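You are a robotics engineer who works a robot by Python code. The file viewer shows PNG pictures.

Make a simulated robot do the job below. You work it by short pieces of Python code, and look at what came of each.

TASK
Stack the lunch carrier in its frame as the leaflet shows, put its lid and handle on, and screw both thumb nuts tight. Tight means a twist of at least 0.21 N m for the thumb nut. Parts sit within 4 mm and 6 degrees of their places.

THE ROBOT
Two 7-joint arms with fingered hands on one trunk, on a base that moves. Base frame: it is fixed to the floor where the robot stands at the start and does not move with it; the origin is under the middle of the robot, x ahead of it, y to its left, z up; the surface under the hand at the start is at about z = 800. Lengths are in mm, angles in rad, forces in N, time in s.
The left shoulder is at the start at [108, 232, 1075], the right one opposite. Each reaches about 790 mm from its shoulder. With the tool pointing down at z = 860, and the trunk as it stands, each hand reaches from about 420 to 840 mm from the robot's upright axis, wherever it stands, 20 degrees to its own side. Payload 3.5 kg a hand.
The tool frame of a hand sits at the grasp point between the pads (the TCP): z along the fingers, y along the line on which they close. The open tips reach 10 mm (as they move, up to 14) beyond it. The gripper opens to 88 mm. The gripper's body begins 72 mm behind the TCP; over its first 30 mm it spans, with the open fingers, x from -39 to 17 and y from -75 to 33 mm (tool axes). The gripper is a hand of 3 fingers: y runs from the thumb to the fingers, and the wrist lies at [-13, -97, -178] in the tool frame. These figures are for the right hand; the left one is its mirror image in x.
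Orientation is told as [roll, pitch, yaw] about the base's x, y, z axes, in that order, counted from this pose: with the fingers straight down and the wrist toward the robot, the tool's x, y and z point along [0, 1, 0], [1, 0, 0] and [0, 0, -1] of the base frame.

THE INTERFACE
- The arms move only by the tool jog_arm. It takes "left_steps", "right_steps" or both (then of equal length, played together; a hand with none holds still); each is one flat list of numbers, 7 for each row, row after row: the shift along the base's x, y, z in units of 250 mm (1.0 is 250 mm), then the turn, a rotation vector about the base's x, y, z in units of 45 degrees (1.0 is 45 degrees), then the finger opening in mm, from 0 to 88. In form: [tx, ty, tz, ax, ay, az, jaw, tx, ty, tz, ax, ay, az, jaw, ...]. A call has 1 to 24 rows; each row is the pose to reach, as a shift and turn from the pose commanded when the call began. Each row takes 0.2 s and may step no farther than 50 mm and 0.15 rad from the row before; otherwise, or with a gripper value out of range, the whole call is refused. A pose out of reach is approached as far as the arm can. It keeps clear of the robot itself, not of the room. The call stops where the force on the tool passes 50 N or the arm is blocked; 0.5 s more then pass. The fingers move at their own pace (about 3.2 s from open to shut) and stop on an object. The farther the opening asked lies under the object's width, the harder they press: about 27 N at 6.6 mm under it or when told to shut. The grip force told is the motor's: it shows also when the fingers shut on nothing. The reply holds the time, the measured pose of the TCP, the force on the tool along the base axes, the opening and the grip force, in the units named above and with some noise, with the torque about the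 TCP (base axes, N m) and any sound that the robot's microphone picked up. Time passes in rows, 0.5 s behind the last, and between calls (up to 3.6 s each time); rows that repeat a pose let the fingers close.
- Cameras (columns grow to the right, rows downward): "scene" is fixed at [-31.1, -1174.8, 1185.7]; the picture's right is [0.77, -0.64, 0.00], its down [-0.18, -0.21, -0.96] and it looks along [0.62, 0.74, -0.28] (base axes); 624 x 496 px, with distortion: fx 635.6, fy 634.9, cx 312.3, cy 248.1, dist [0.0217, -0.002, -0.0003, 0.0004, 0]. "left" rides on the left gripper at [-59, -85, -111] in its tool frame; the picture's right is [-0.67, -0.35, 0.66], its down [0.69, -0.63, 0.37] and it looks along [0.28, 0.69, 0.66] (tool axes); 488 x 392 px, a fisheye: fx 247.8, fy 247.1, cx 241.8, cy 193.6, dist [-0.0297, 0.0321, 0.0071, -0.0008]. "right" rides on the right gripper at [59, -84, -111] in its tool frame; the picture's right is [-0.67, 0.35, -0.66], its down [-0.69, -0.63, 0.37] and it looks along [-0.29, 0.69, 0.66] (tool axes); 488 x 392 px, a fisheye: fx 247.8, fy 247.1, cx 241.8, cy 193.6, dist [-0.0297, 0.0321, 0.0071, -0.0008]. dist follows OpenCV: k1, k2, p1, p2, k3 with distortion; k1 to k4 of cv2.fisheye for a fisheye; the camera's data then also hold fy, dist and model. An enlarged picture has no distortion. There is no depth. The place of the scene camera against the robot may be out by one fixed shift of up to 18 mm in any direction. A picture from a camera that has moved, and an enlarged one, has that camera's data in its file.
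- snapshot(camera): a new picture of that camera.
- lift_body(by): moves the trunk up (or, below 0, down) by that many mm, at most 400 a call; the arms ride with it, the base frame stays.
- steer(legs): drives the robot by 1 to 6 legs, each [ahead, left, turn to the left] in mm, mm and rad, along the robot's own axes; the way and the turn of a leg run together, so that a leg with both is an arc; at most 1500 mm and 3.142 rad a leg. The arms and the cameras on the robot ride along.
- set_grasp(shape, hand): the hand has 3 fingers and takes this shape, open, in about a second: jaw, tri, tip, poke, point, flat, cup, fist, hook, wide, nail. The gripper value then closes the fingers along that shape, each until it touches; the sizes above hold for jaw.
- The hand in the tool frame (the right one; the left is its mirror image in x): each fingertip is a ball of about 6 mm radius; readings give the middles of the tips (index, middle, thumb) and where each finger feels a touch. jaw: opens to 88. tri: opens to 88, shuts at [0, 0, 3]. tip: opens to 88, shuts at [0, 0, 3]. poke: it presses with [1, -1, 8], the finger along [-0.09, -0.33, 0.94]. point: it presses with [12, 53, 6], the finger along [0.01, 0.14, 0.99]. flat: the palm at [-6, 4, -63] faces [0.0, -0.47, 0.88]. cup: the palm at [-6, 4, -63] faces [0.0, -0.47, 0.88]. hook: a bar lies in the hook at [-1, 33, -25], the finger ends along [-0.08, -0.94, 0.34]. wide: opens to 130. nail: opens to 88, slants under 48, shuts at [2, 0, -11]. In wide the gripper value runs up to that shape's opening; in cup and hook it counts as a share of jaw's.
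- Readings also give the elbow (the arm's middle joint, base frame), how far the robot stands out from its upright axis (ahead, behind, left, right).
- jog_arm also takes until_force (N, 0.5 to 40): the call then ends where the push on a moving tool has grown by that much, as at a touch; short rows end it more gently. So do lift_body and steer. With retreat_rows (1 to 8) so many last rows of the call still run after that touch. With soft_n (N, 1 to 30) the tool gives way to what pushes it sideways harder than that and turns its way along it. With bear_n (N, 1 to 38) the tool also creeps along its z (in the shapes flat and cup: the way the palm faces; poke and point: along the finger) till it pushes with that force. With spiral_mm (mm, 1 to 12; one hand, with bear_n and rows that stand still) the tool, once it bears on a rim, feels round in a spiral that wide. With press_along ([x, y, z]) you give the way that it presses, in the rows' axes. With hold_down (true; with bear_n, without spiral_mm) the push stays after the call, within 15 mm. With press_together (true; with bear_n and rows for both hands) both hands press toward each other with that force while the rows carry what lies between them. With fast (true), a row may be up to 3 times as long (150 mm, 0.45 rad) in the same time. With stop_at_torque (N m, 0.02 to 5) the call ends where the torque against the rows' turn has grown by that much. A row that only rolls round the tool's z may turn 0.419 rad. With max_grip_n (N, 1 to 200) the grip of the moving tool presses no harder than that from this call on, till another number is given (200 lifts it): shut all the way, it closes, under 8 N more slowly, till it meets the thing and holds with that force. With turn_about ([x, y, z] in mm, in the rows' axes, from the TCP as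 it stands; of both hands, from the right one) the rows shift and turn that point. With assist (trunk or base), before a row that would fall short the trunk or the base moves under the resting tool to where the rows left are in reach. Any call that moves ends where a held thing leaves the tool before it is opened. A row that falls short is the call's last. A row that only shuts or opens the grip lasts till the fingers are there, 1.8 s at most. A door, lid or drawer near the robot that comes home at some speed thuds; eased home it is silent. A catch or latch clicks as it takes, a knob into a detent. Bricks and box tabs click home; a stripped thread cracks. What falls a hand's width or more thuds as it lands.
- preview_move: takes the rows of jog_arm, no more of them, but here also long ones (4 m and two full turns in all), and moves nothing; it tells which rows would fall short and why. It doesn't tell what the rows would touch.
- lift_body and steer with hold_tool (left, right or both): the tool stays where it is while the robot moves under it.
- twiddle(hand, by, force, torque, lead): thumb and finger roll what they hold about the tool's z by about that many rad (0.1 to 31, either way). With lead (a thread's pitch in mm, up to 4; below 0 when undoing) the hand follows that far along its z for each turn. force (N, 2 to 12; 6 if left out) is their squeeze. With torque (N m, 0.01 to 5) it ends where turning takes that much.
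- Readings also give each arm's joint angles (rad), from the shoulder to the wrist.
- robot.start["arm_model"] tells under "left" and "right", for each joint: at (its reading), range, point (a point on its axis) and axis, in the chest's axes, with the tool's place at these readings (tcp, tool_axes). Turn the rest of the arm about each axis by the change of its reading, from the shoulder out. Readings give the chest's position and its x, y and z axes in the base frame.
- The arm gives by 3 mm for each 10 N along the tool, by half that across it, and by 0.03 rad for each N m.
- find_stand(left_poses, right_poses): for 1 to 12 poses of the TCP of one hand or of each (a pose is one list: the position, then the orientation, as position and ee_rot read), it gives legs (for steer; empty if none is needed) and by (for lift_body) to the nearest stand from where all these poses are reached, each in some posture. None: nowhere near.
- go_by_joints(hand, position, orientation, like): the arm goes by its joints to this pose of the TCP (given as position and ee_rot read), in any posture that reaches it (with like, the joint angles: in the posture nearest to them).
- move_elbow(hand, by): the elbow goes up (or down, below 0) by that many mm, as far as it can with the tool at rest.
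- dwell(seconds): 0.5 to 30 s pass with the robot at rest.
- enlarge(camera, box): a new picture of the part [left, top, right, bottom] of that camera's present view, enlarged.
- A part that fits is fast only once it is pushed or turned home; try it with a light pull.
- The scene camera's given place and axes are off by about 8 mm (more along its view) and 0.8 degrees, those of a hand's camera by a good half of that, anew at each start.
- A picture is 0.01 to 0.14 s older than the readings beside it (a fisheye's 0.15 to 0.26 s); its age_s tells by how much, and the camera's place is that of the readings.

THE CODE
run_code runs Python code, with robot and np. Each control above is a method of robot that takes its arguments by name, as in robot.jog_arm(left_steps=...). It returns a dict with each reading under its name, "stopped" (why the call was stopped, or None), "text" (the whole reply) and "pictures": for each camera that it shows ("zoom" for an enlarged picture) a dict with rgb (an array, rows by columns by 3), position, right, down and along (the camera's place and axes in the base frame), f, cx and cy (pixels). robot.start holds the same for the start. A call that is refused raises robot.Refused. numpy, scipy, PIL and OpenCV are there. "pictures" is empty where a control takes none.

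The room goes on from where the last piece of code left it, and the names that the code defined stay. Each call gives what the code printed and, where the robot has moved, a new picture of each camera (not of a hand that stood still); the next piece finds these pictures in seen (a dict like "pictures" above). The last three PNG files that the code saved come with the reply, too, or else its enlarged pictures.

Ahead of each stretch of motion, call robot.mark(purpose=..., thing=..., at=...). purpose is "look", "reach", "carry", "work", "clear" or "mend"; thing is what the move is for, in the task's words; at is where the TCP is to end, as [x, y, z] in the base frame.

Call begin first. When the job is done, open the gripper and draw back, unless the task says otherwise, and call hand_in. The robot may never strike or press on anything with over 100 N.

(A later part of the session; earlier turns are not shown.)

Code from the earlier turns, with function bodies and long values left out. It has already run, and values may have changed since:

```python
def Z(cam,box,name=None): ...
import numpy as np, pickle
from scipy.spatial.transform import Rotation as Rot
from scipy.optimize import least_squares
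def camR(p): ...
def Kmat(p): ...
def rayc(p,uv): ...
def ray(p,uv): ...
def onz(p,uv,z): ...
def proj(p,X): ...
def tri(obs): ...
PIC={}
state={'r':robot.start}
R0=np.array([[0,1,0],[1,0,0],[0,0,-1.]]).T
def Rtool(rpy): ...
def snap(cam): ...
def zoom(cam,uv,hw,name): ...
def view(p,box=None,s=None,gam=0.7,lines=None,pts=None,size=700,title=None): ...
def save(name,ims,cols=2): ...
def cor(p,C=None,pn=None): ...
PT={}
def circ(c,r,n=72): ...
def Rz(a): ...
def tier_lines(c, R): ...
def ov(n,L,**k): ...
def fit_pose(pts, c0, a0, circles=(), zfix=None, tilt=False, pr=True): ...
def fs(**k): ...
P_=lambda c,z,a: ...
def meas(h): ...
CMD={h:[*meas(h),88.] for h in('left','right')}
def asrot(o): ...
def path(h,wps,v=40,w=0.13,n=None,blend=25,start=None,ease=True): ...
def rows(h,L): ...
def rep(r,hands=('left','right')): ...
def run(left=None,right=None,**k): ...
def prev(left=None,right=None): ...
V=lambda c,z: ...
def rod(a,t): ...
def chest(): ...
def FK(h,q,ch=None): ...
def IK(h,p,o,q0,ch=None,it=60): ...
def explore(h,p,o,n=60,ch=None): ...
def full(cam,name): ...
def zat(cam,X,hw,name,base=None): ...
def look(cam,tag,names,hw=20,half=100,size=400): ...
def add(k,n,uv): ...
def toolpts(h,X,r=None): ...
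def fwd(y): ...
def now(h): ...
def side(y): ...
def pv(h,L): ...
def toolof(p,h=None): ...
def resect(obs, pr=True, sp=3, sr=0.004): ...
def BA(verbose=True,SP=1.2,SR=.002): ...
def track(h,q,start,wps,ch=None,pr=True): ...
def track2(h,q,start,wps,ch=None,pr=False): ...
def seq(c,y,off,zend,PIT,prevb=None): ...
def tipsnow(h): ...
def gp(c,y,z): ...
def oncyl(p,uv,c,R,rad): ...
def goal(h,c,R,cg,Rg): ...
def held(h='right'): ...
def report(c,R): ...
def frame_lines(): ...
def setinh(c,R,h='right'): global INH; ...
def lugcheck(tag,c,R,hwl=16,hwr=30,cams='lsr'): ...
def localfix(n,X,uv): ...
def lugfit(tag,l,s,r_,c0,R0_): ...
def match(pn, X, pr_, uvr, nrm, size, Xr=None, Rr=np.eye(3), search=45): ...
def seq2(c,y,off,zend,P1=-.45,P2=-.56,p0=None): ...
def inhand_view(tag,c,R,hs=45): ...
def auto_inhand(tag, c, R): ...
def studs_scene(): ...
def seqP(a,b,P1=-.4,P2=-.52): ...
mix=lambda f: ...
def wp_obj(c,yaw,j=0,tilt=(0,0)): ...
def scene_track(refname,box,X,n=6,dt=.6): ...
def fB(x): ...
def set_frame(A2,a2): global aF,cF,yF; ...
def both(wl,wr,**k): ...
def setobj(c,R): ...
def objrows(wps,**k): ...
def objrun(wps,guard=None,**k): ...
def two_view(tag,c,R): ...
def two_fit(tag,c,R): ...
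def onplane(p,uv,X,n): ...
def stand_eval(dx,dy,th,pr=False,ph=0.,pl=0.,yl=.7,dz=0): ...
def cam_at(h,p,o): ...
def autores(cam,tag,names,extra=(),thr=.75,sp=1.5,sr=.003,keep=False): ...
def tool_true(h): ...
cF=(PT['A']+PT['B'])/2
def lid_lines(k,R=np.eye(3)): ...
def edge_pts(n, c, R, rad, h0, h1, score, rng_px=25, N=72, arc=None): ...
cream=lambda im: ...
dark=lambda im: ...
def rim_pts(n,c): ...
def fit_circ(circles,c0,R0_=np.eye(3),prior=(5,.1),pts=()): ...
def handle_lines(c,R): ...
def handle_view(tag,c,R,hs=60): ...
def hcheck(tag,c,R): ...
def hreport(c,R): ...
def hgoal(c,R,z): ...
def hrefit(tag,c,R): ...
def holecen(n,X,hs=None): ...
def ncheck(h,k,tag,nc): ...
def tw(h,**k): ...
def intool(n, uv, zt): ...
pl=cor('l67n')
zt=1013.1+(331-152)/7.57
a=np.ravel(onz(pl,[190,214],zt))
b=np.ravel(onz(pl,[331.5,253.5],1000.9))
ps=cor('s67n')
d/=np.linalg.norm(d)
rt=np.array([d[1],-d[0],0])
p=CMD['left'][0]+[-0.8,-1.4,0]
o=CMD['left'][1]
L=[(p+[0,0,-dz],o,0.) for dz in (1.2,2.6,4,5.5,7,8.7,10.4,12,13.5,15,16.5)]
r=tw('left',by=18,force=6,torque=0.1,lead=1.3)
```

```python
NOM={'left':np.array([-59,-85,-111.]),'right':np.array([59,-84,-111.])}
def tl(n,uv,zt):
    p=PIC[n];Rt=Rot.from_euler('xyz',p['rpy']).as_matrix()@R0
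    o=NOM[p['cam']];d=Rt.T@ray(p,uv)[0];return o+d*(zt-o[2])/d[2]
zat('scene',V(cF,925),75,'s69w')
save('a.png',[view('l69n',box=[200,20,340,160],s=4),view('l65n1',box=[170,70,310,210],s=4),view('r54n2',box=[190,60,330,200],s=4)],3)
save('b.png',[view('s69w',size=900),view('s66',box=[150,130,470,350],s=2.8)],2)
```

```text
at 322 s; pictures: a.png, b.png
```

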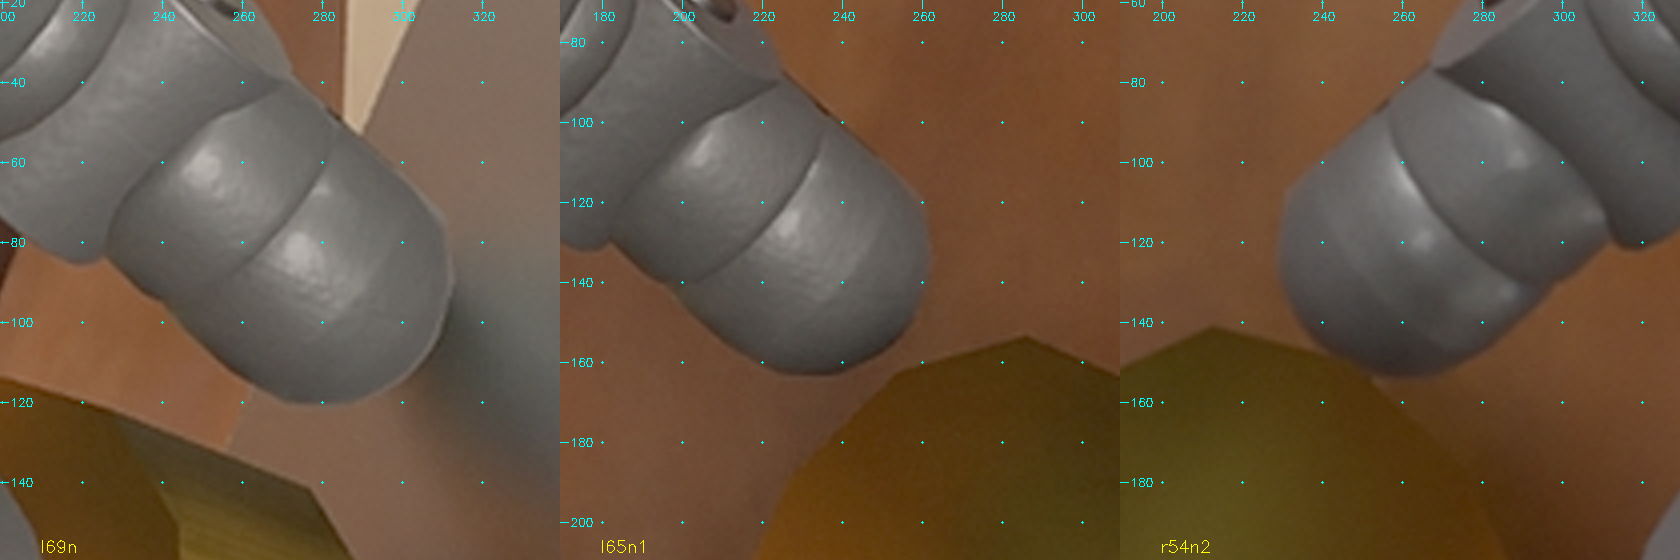

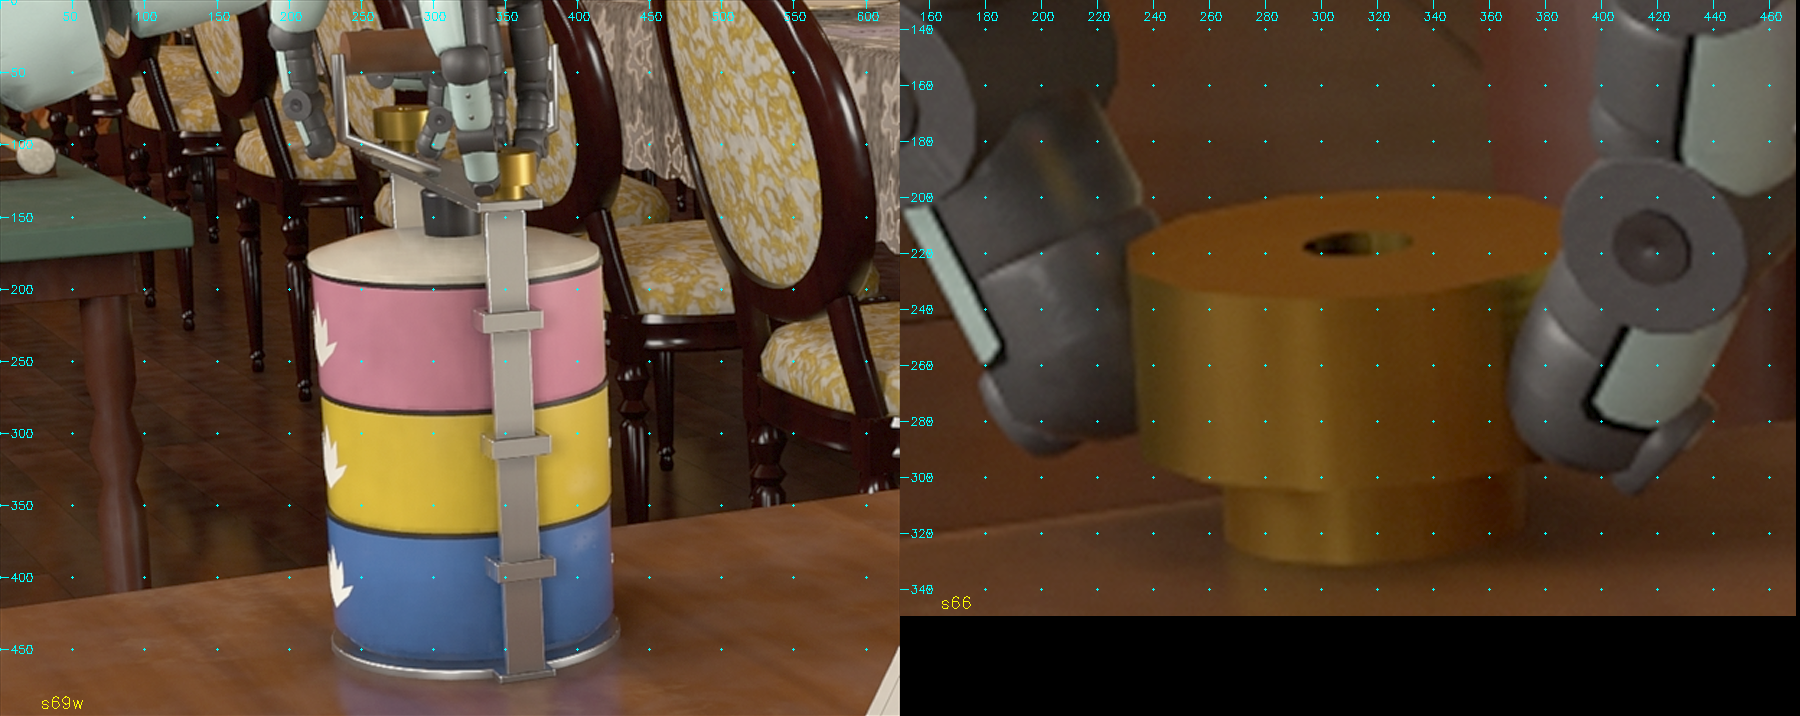

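```python
print(tl('l69n',[279,87],2.8),'(0,24.2)');print(tl('l65n1',[232,133],2.8),'(0,27.1)');print(tl('r54n2',[259.5,123.5],2.8),'(0,26)')
for n,uv,z in(('l65n1',[268,234],-4.5),('l66n1',[247.5,221.5],-4.9),('l67n',[190,214],-4.9),('l68n',[224.5,223.5],-4.9),('r55n2',[232.4,236.6],-4.9),('r56n',[286,215.5],-4.9),('r57n',[265.5,213.5],-4.9),('r58n',[257,210.5],-4.2),('r59n',[251,216],-4.5),('r60n',[244,209.5],-4.5)): print(n,tl(n,uv,z))
full('left','l69');zat('left',V(cF,1000),110,'l69w');zat('right',V(cF,1000),110,'r69w')
zat('scene',(PT['A']+PT['B'])/2,28,'s69')
save('a.png',[view('l69w',size=900),view('r69w',size=900)],2);save('b.png',[view('l69n',box=[150,100,340,300],s=4),view('s69',size=1000)],2)
```

```text
[ 4.95 23.68  2.8 ] (0,24.2)
[ 4.26 26.56  2.8 ] (0,27.1)
[-0.48 22.06  2.8 ] (0,26)
l65n1 [ 2.06 -2.02 -4.5 ]
l66n1 [ 5.73  0.37 -4.9 ]
l67n [ 5.76 -0.   -4.9 ]
l68n [ 6.77 -0.52 -4.9 ]
r55n2 [-0.88 -5.14 -4.9 ]
r56n [-1.17 -5.39 -4.9 ]
r57n [-0.93 -5.9  -4.9 ]
r58n [-0.88 -6.08 -4.2 ]
r59n [-0.77 -6.27 -4.5 ]
r60n [-0.43 -7.11 -4.5 ]
at 322 s; pictures: a.png, b.png
```

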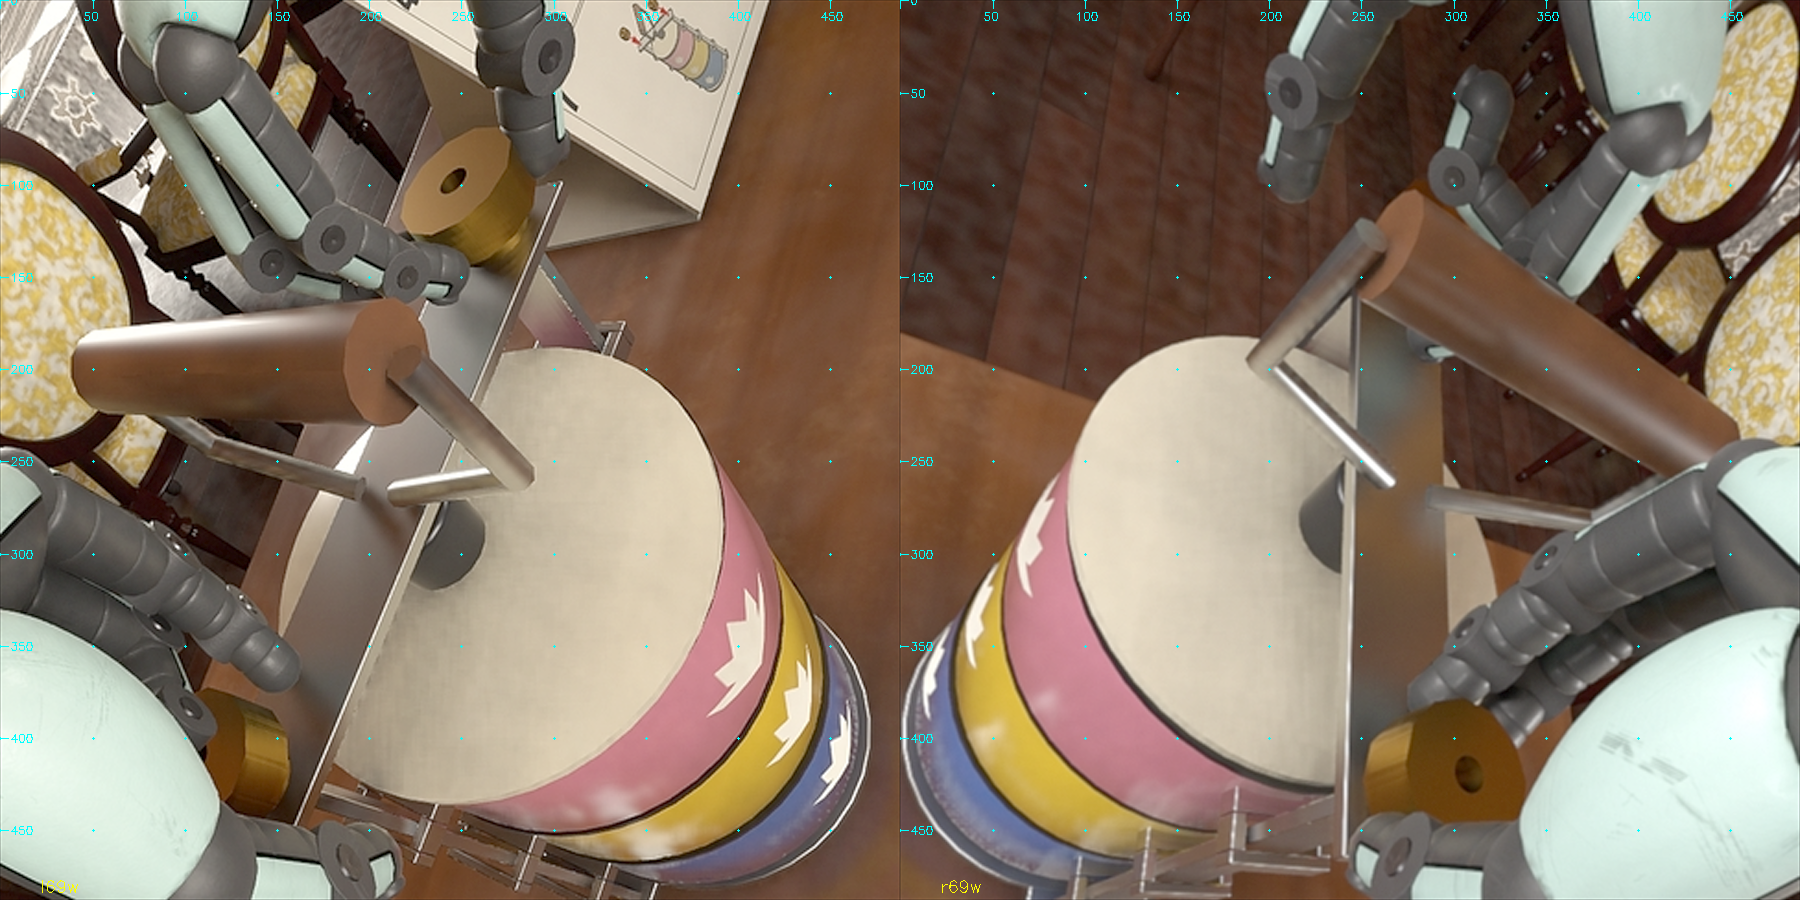

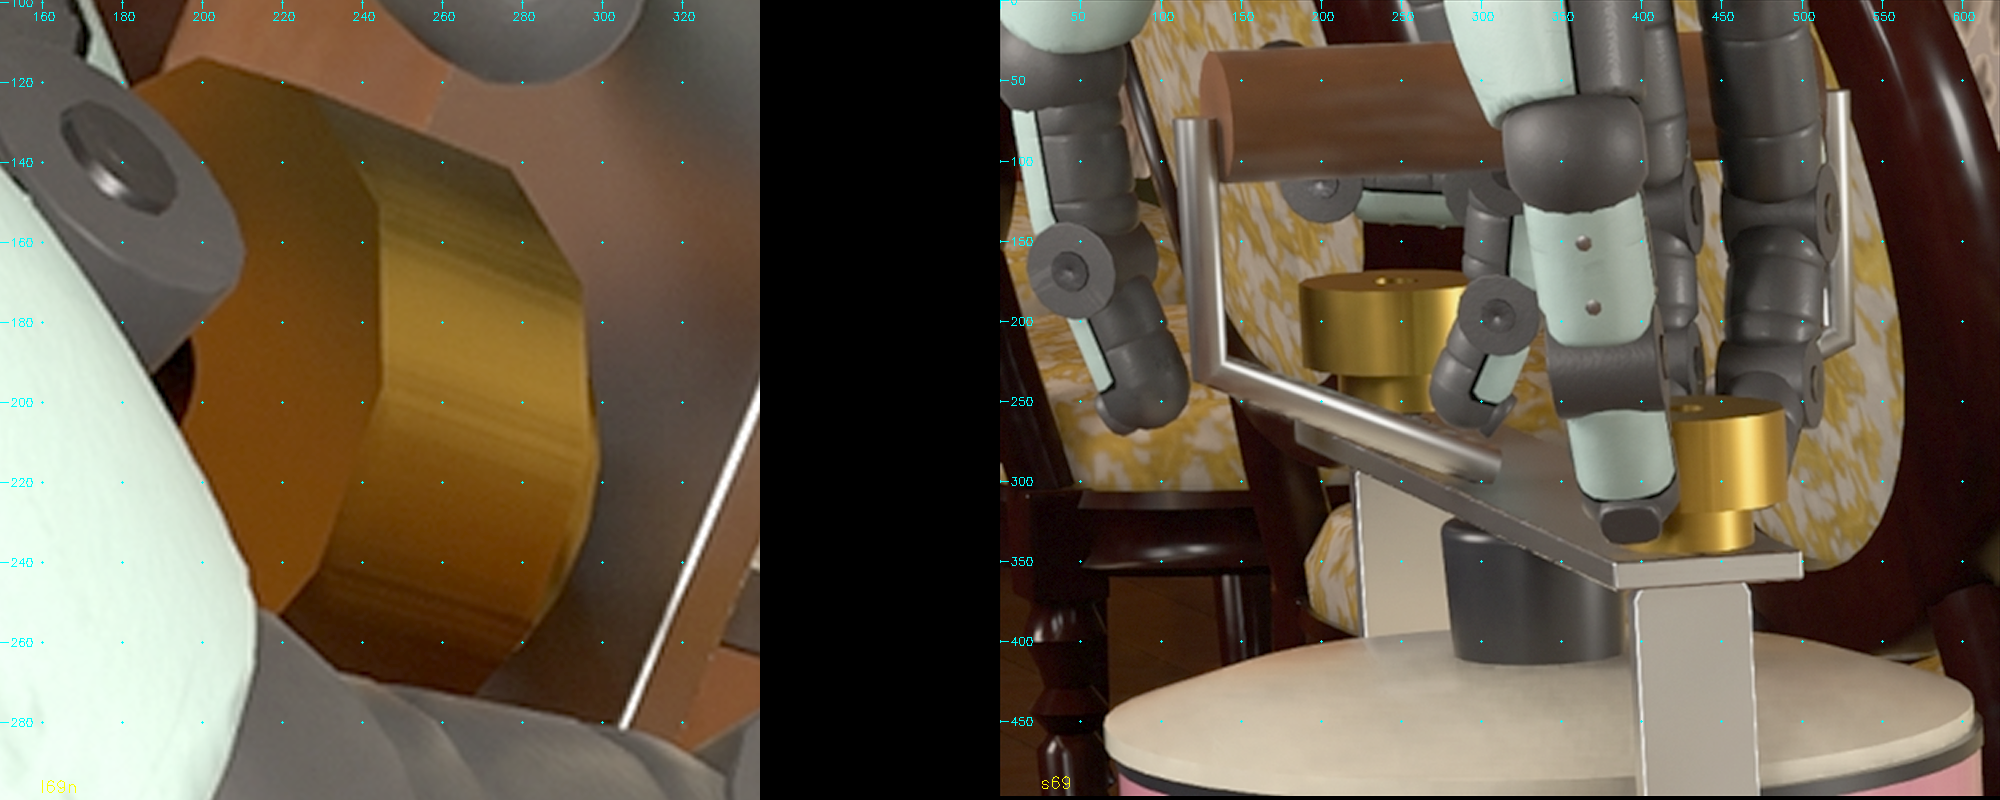

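```python
LOFF=np.array([4.6,-0.5,0])
E=np.array([tl('l69n',u,-12.3) for u in((199,114),(228,123),(244,152),(245,196),(230,241))])-LOFF
s=least_squares(lambda c:np.linalg.norm(E[:,:2]-c,axis=1)-14,E[:,:2].mean(0)+[8,0]);print(s.x,s.fun,np.linalg.norm(np.diff(E,axis=0),axis=1))
pm,om=meas('left');Rt=om.as_matrix()@R0;nA=pm+Rt@np.r_[s.x,-12.3];print(pm,nA)
ps=cor('s69n');d=ray(ps,[413,211])[0];Bn=np.array([602.8,-113.5]);
t=np.linspace(1300,1450,1501);P=ps['position']+np.outer(t,d);k=np.argmin(np.abs(np.linalg.norm(P[:,:2]-Bn,axis=1)-136.4));print(P[k])
d=ray(cor('s68n'),[314,208])[0];P=ps['position']+np.outer(t,d);k=np.argmin(np.abs(np.linalg.norm(P[:,:2]-Bn,axis=1)-136.4));print('before',P[k],np.array([622.3,19.1,1019])+Rt@(tl('l68n',[224.5,223.5],-4.9)-LOFF))
print(state['r']['right_position'],state['r']['right_ft_force'],state['r']['right_ft_torque'],state['r']['right_fingertips'])
```

```text
[15.96  7.32] [-0.2   0.06  0.14  0.02 -0.18] [7.51 6.68 6.85 6.68]
[ 619.5   14.6 1010.5] [ 636.08   20.47 1022.76]
[ 636.81   18.58 1022.13]
before [ 623.57   21.34 1023.25] [ 623.85   20.65 1023.89]
[602.9, -109.9, 1013.7] [-1.2, 1.3, 0.1] [0.03, 0.0, -0.1] [[3.8, 14.3, 3.2], [-9.4, 16.3, 3.4], [0.2, -17.6, 2.2]]
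at 322 s; pictures: none, as the robot has not moved
```

```python
PT['A']=np.array([636.3,19.8,1013.1]);PT['B']=np.array([602.8,-113.5,1012.8])
gA=pm+Rt@[16.0,7.8,-7.8];print(gA)
robot.mark(purpose='mend',thing='thumb nut',at=gA.tolist())
o=CMD['left'][1]
r=run(left=path('left',[(pm+Rt@[6,6,-6],o,41),(gA,o,38)],n=5,blend=3,v=5))
print(r['left_fingertips'])
ncheck('left','A','70',V(PT['A'],1023))
```

```text
[ 636.44   20.12 1018.26]
t 323.4 stopped: None
  left [635.0, 19.4, 1019.2] [-0.008, -0.001, -0.806] F [-0.3, -0.5, -0.4] T [0.01, 0.0, -0.02] gap 37.7 grip 0.0 elbow [341.6, 242.8, 1112.9] cmd [ 636.44   20.12 1018.26]
   right_touch : [[2.7, 11.8, 3.5], [-7.4, 12.4, 2.9], [-1.0, -14.1, 2.2]]
   left joints allow a turn about the tool's z of : [1.222, -2.618]
[[-0.4, 24.3, 2.4], [7.0, -2.8, -39.8], [-0.1, -24.8, 3.5]]
l70n [[265.0, 235.5], [223.5, 220.7]]
s70n [[315.9, 278.8], [311.8, 204.7]]
r70n [[219.4, 282.1], [275.6, 224.5]]
at 323 s; pictures: scene, left, a.png
```

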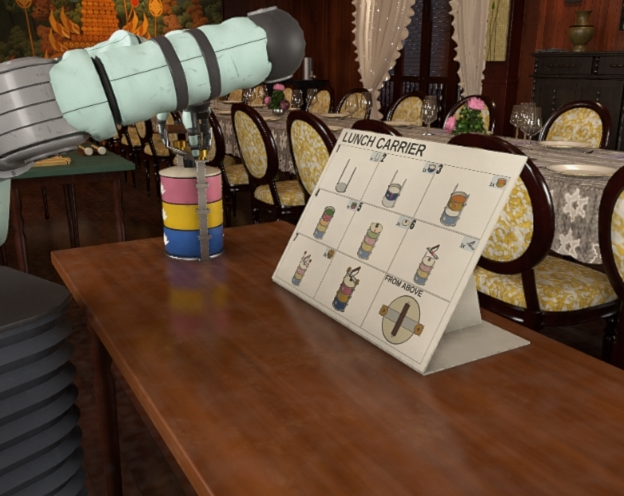

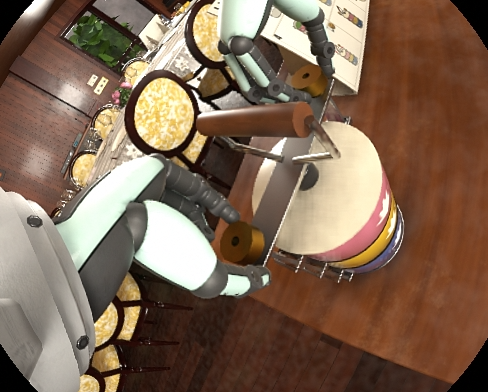

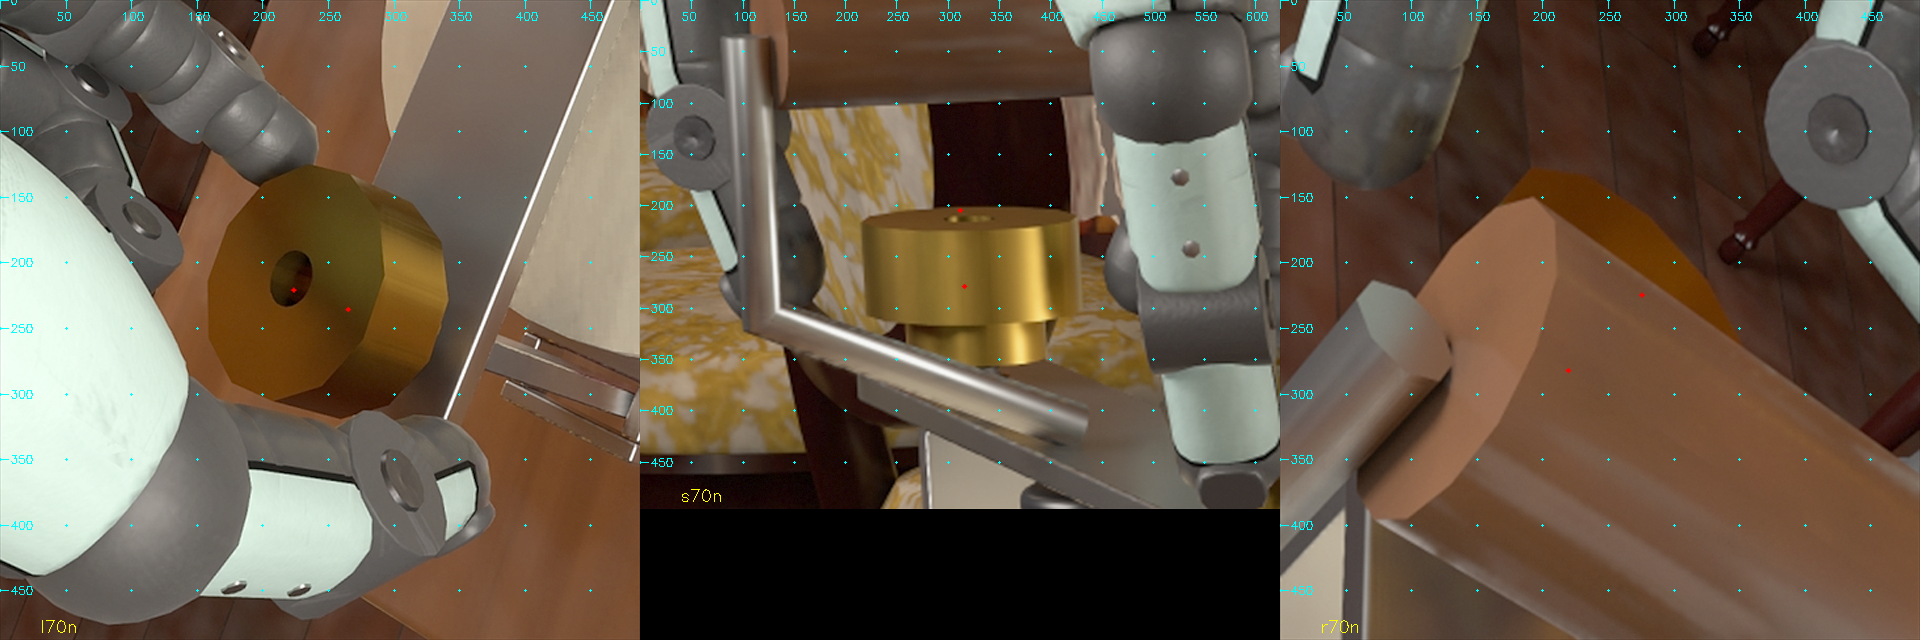

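```python
for z in(-4,-5): print(tl('l70n',[221.8,212],z)-LOFF)
save('a.png',[view('l70n',box=[140,50,380,400],s=2.5),view('s70n',box=[40,150,520,400],s=2)],2)
```

```text
[ 1.97  2.77 -4.  ]
[ 1.36  1.96 -5.  ]
at 323 s; pictures: a.png
```

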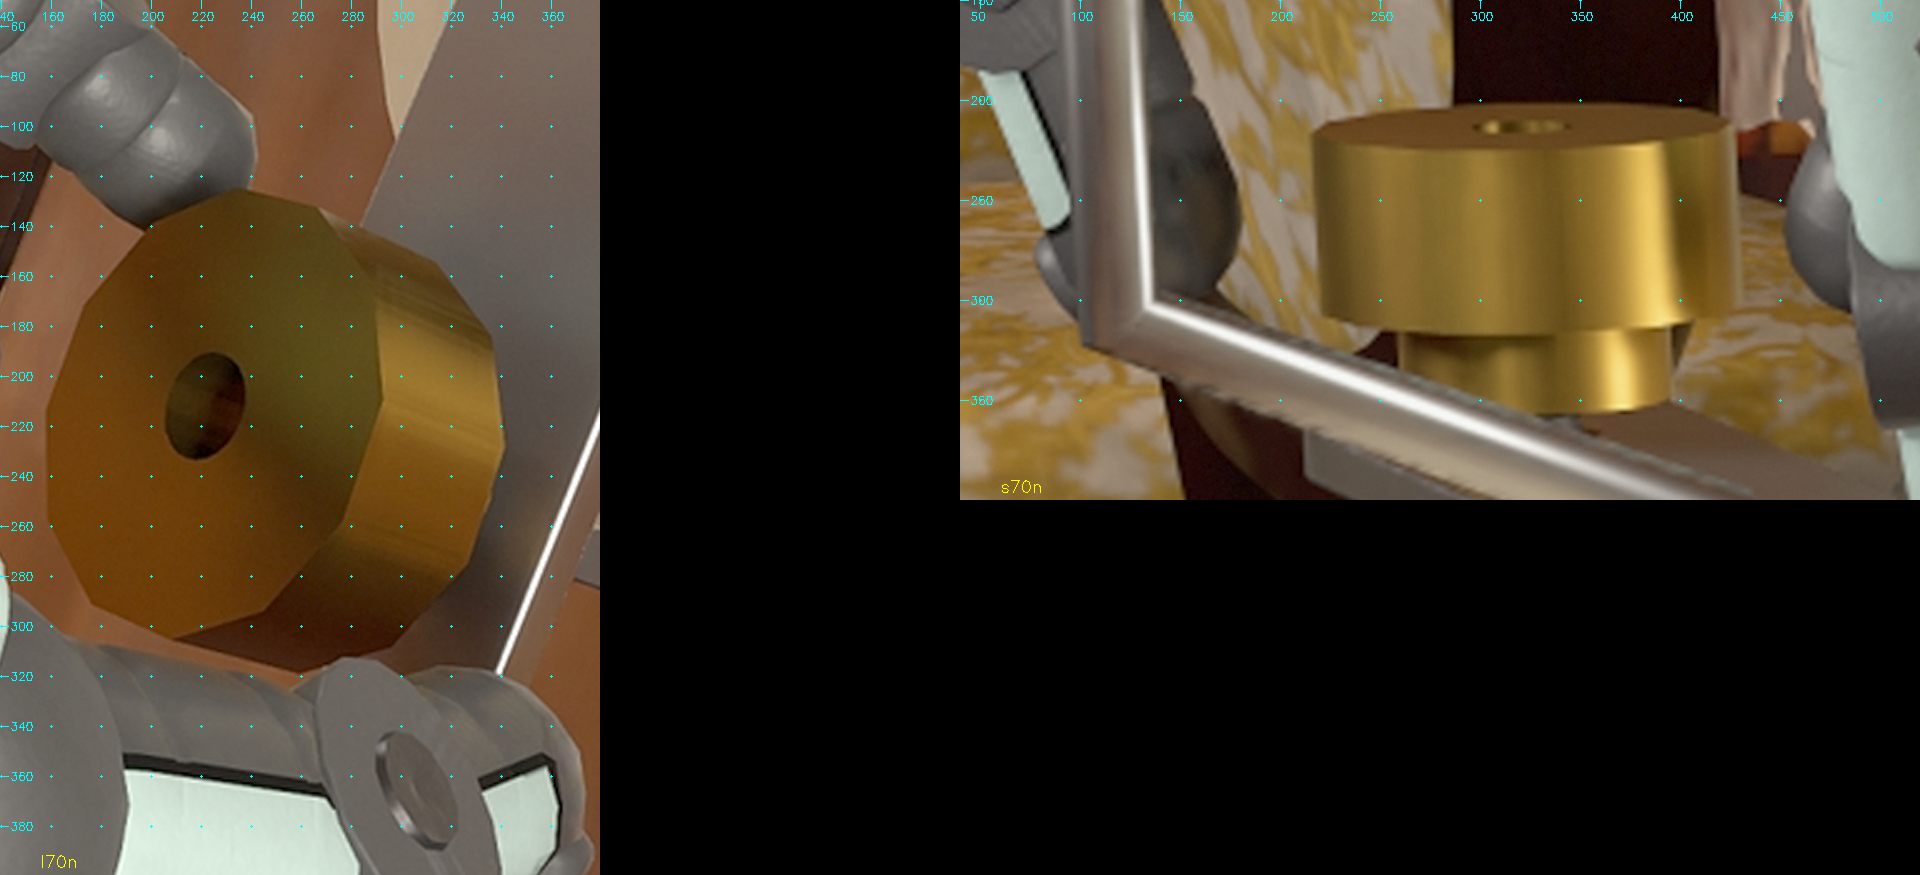

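```python
rs=robot.snapshot(camera='left');print(rs['text'][:900])
ncheck('left','A','71',V(PT['A'],1023));print(PIC['l71n'].get('age_s'),PIC['l70n'].get('age_s'))
save('b.png',[view('l71n',box=[140,50,380,400],s=2.5),view('s71n',box=[40,150,520,400],s=2)],2)
```

```text
taken
l71n [[265.0, 235.5], [223.5, 220.7]]
s71n [[315.9, 278.8], [311.8, 204.7]]
r71n [[219.4, 282.1], [275.6, 224.5]]
0.251 0.251
at 323 s; pictures: a.png, b.png
```

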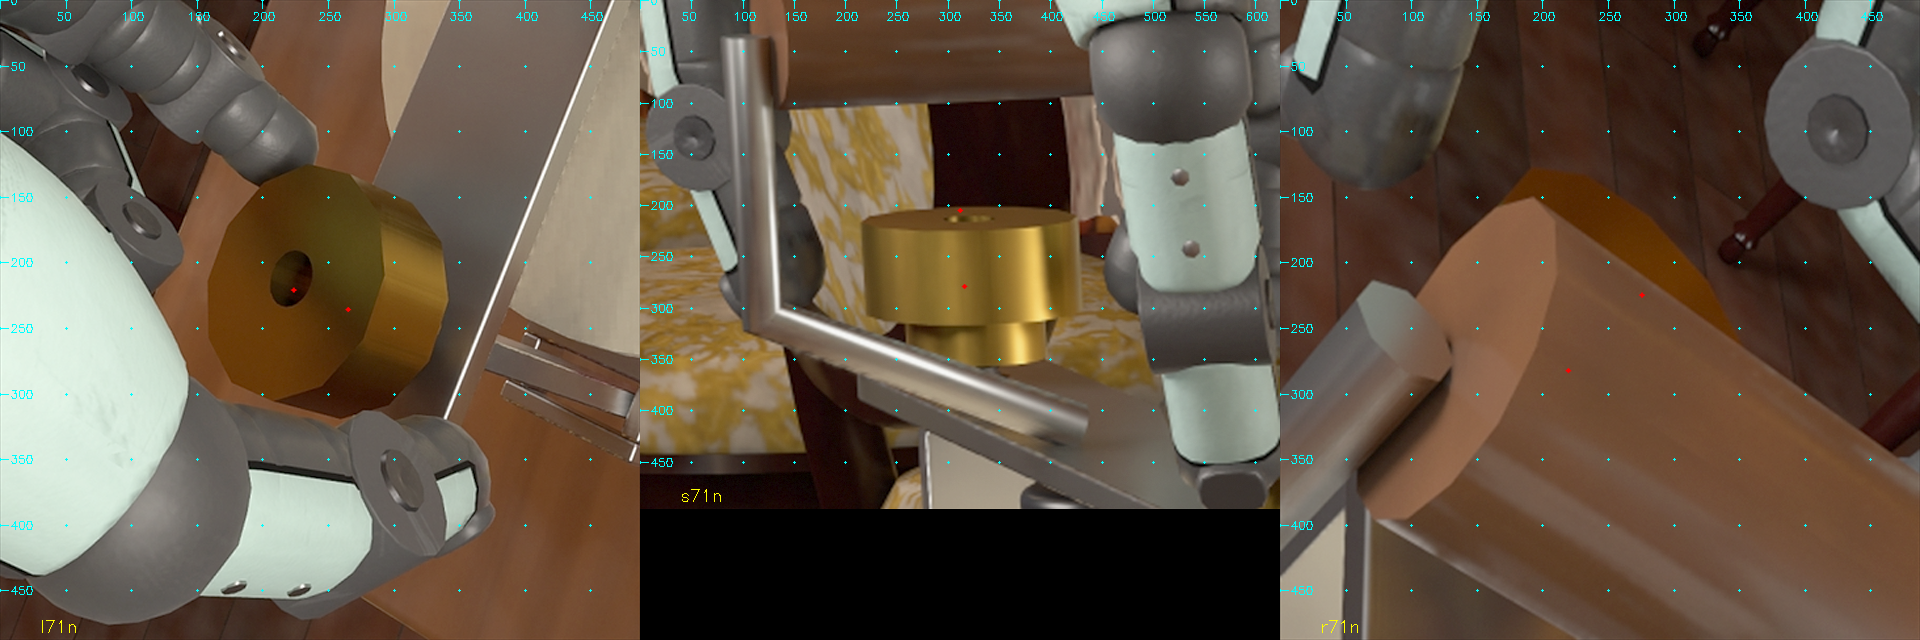

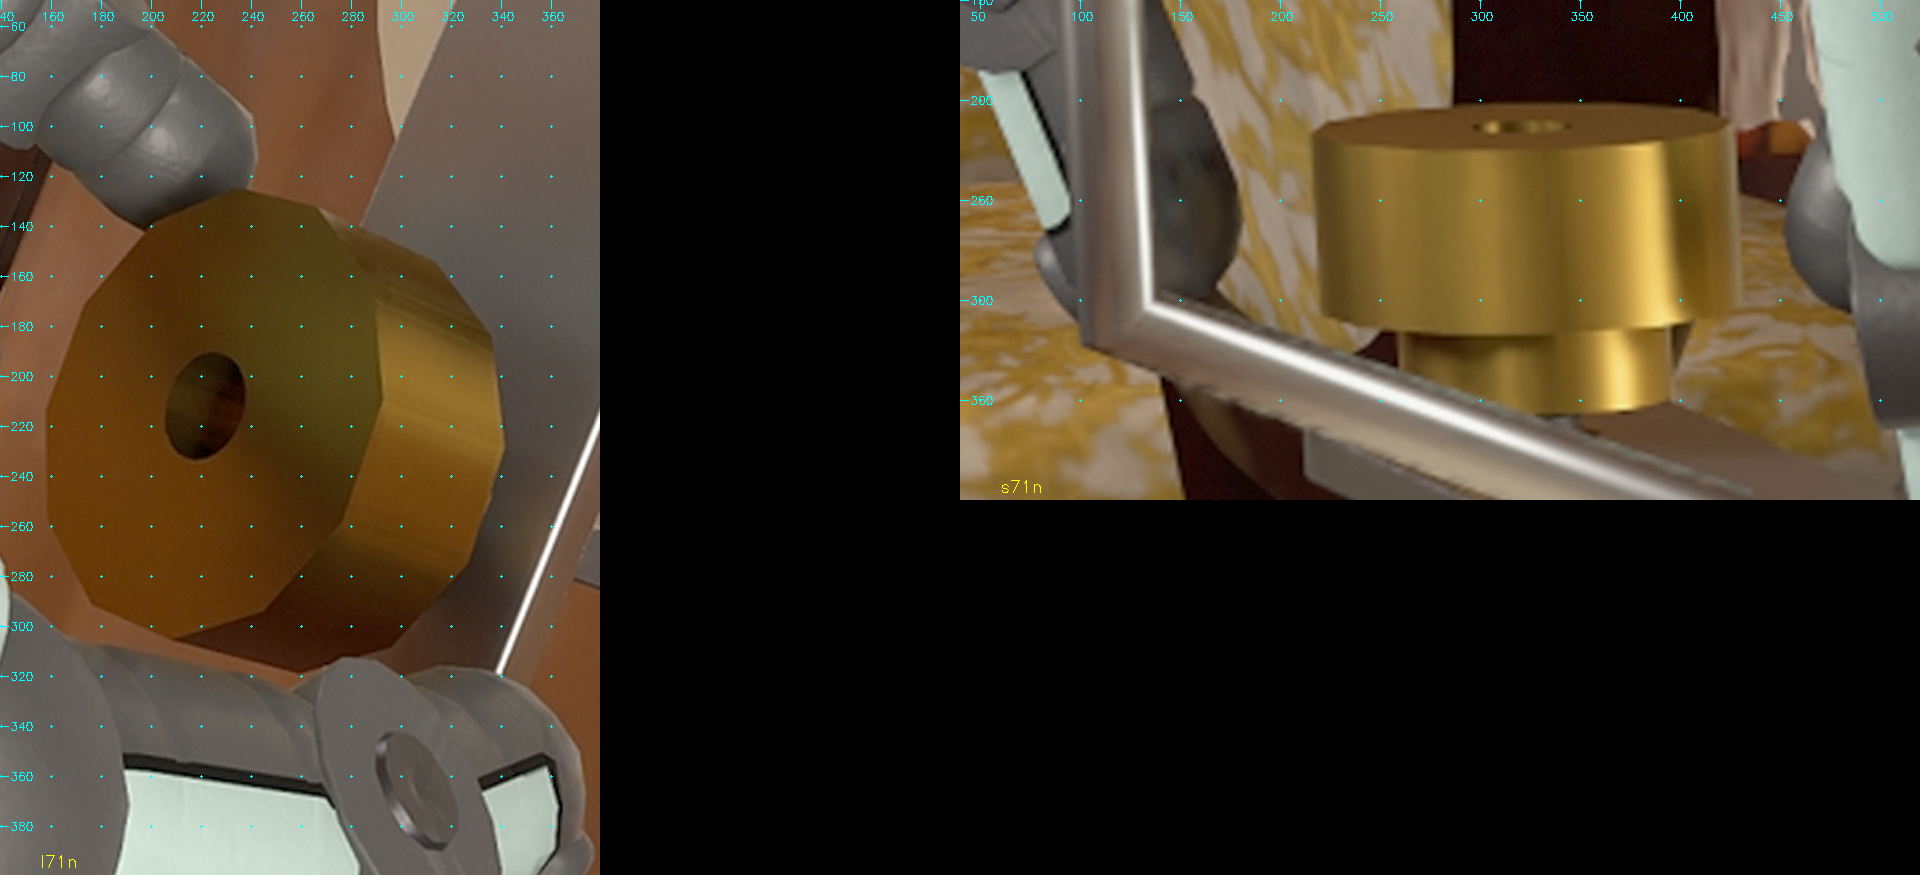

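```python
r=robot.dwell(seconds=0.5);rep(r)
ncheck('left','A','72',V(PT['A'],1023))
uv,rad=holecen('l72n',V(PT['A'],1023));print(uv,rad)
save('a.png',[view('l72n',box=[140,50,380,400],s=2.5),view('s72n',box=[40,150,520,400],s=2)],2)
```

```text
t 323.9 stopped: None
  left [635.1, 19.6, 1019.3] [-0.004, -0.003, -0.805] F [0.2, -0.6, 0.0] T [-0.03, 0.03, 0.02] gap 37.7 grip 0.0 elbow [341.6, 242.8, 1112.9] cmd [ 636.44   20.12 1018.26]
  right [603.0, -109.8, 1013.7] [0.003, -0.002, 0.793] F [0.5, 2.0, 0.3] T [0.03, -0.03, -0.05] gap 18.6 grip 14.9 elbow [499.9, -474.5, 1202.7] cmd [ 603.36 -111.6  1016.2 ]
   left_mean force : [0.26, 0.45, 0.1]
   right_mean force : [-0.47, 1.84, 0.26]
   right_touch : [[3.8, 11.0, 3.5], [-9.5, 12.1, 3.3], [-0.9, -14.1, 2.2]]
l72n [[265.9, 234.0], [224.4, 219.0]]
s72n [[315.9, 278.8], [311.8, 204.7]]
r72n [[219.6, 282.5], [275.7, 224.9]]
[248.44 232.24] 4.104653935610362
at 324 s; pictures: scene, a.png
```

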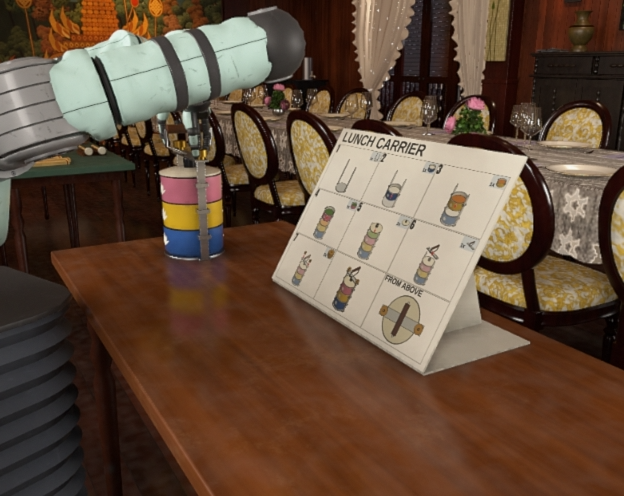

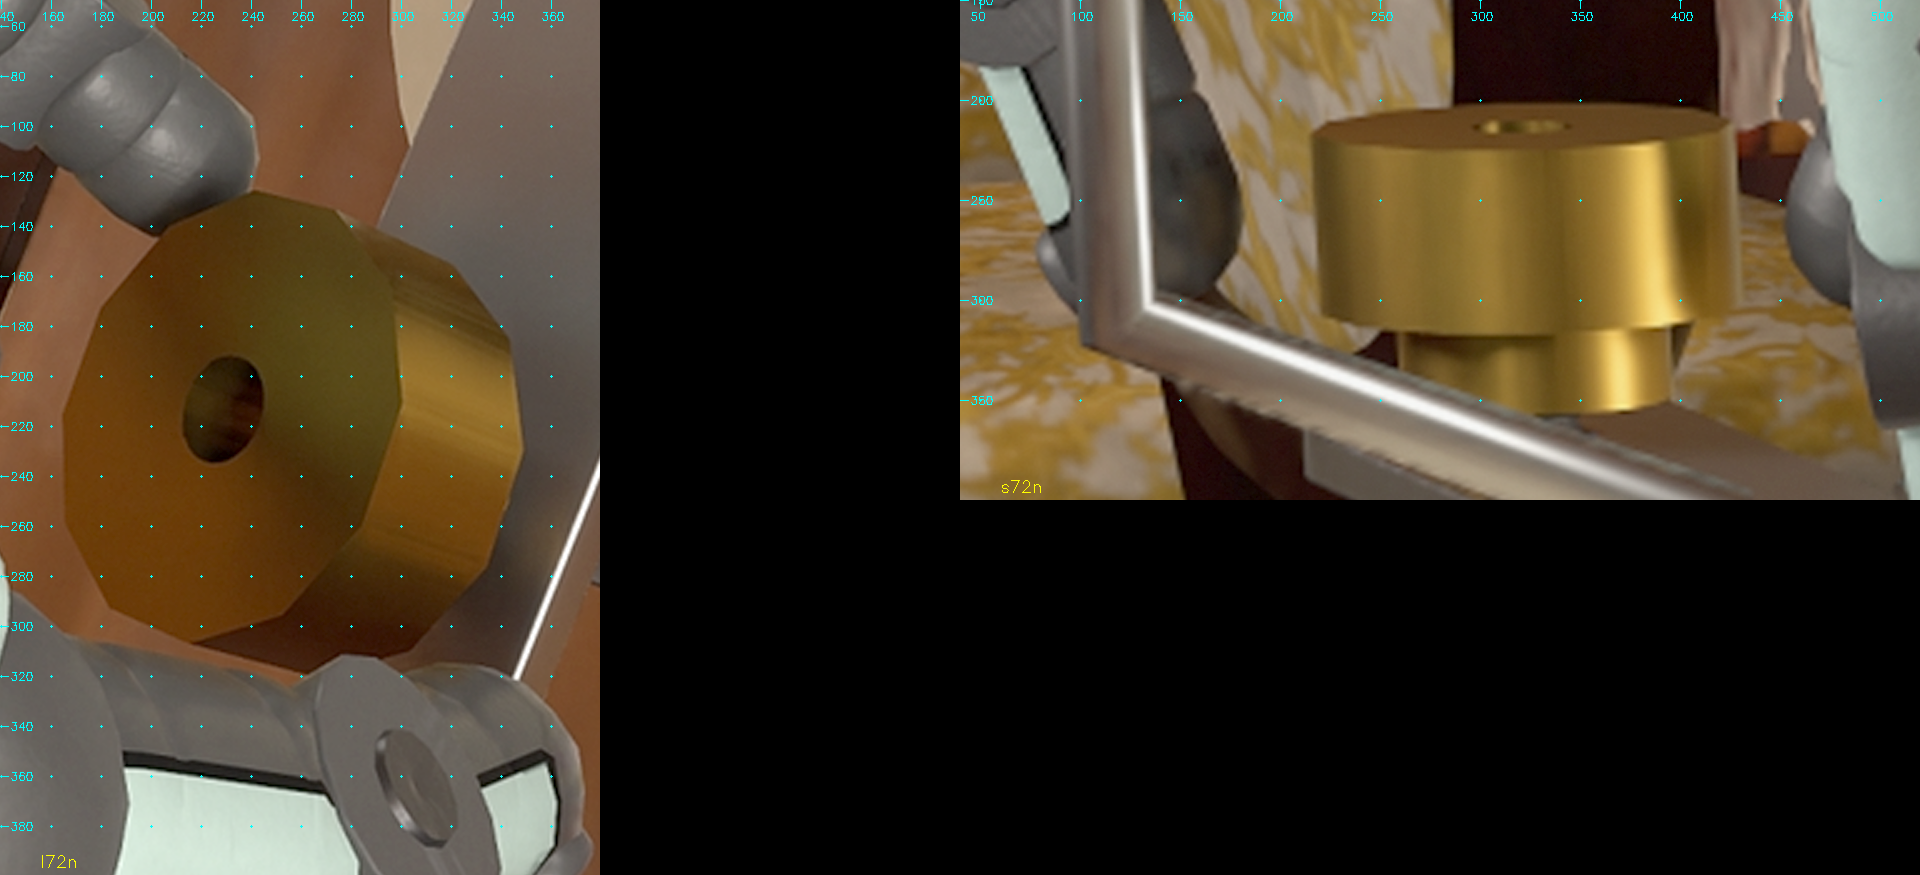

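```python
print(tl('l72n',[228.7,213],-5.1)-LOFF)
robot.mark(purpose='work',thing='thumb nut',at=[635.5,19.7,1016])
r=tw('left',by=5.5,force=5,lead=1.4)
ncheck('left','A','73',V(PT['A'],1023))
save('a.png',[view('l73n',box=[140,50,380,400],s=2.5),view('s73n',box=[40,150,520,400],s=2)],2)
```

```text
[-0.36  0.39 -5.1 ]
t 348.7 stopped: None
  left [636.6, 19.0, 1018.2] [-0.004, -0.001, -0.805] F [-0.3, -0.1, 0.4] T [-0.01, 0.0, 0.03] gap 31.3 grip 0.1 elbow [341.6, 242.8, 1112.9] cmd [ 636.6   19.  1018.2]
   left_mean force : [0.41, -0.54, 0.14]
   right_mean force : [-0.53, 2.3, 0.54]
   right_touch : [[3.6, 11.1, 3.6], [-9.0, 12.1, 2.5], [-0.1, -13.5, 1.4]]
   fingers rolled : 5.48
   strokes : 11
[[-0.3, 23.2, 4.3], [6.9, -3.5, -40.5], [-1.2, -21.9, 2.4]]
fingers rolled: 5.48
strokes: 11
l73n [[262.7, 233.9], [221.0, 218.5]]
s73n [[315.9, 278.8], [311.8, 204.7]]
r73n [[215.0, 279.1], [271.2, 220.8]]
at 349 s; pictures: scene, left, a.png
```

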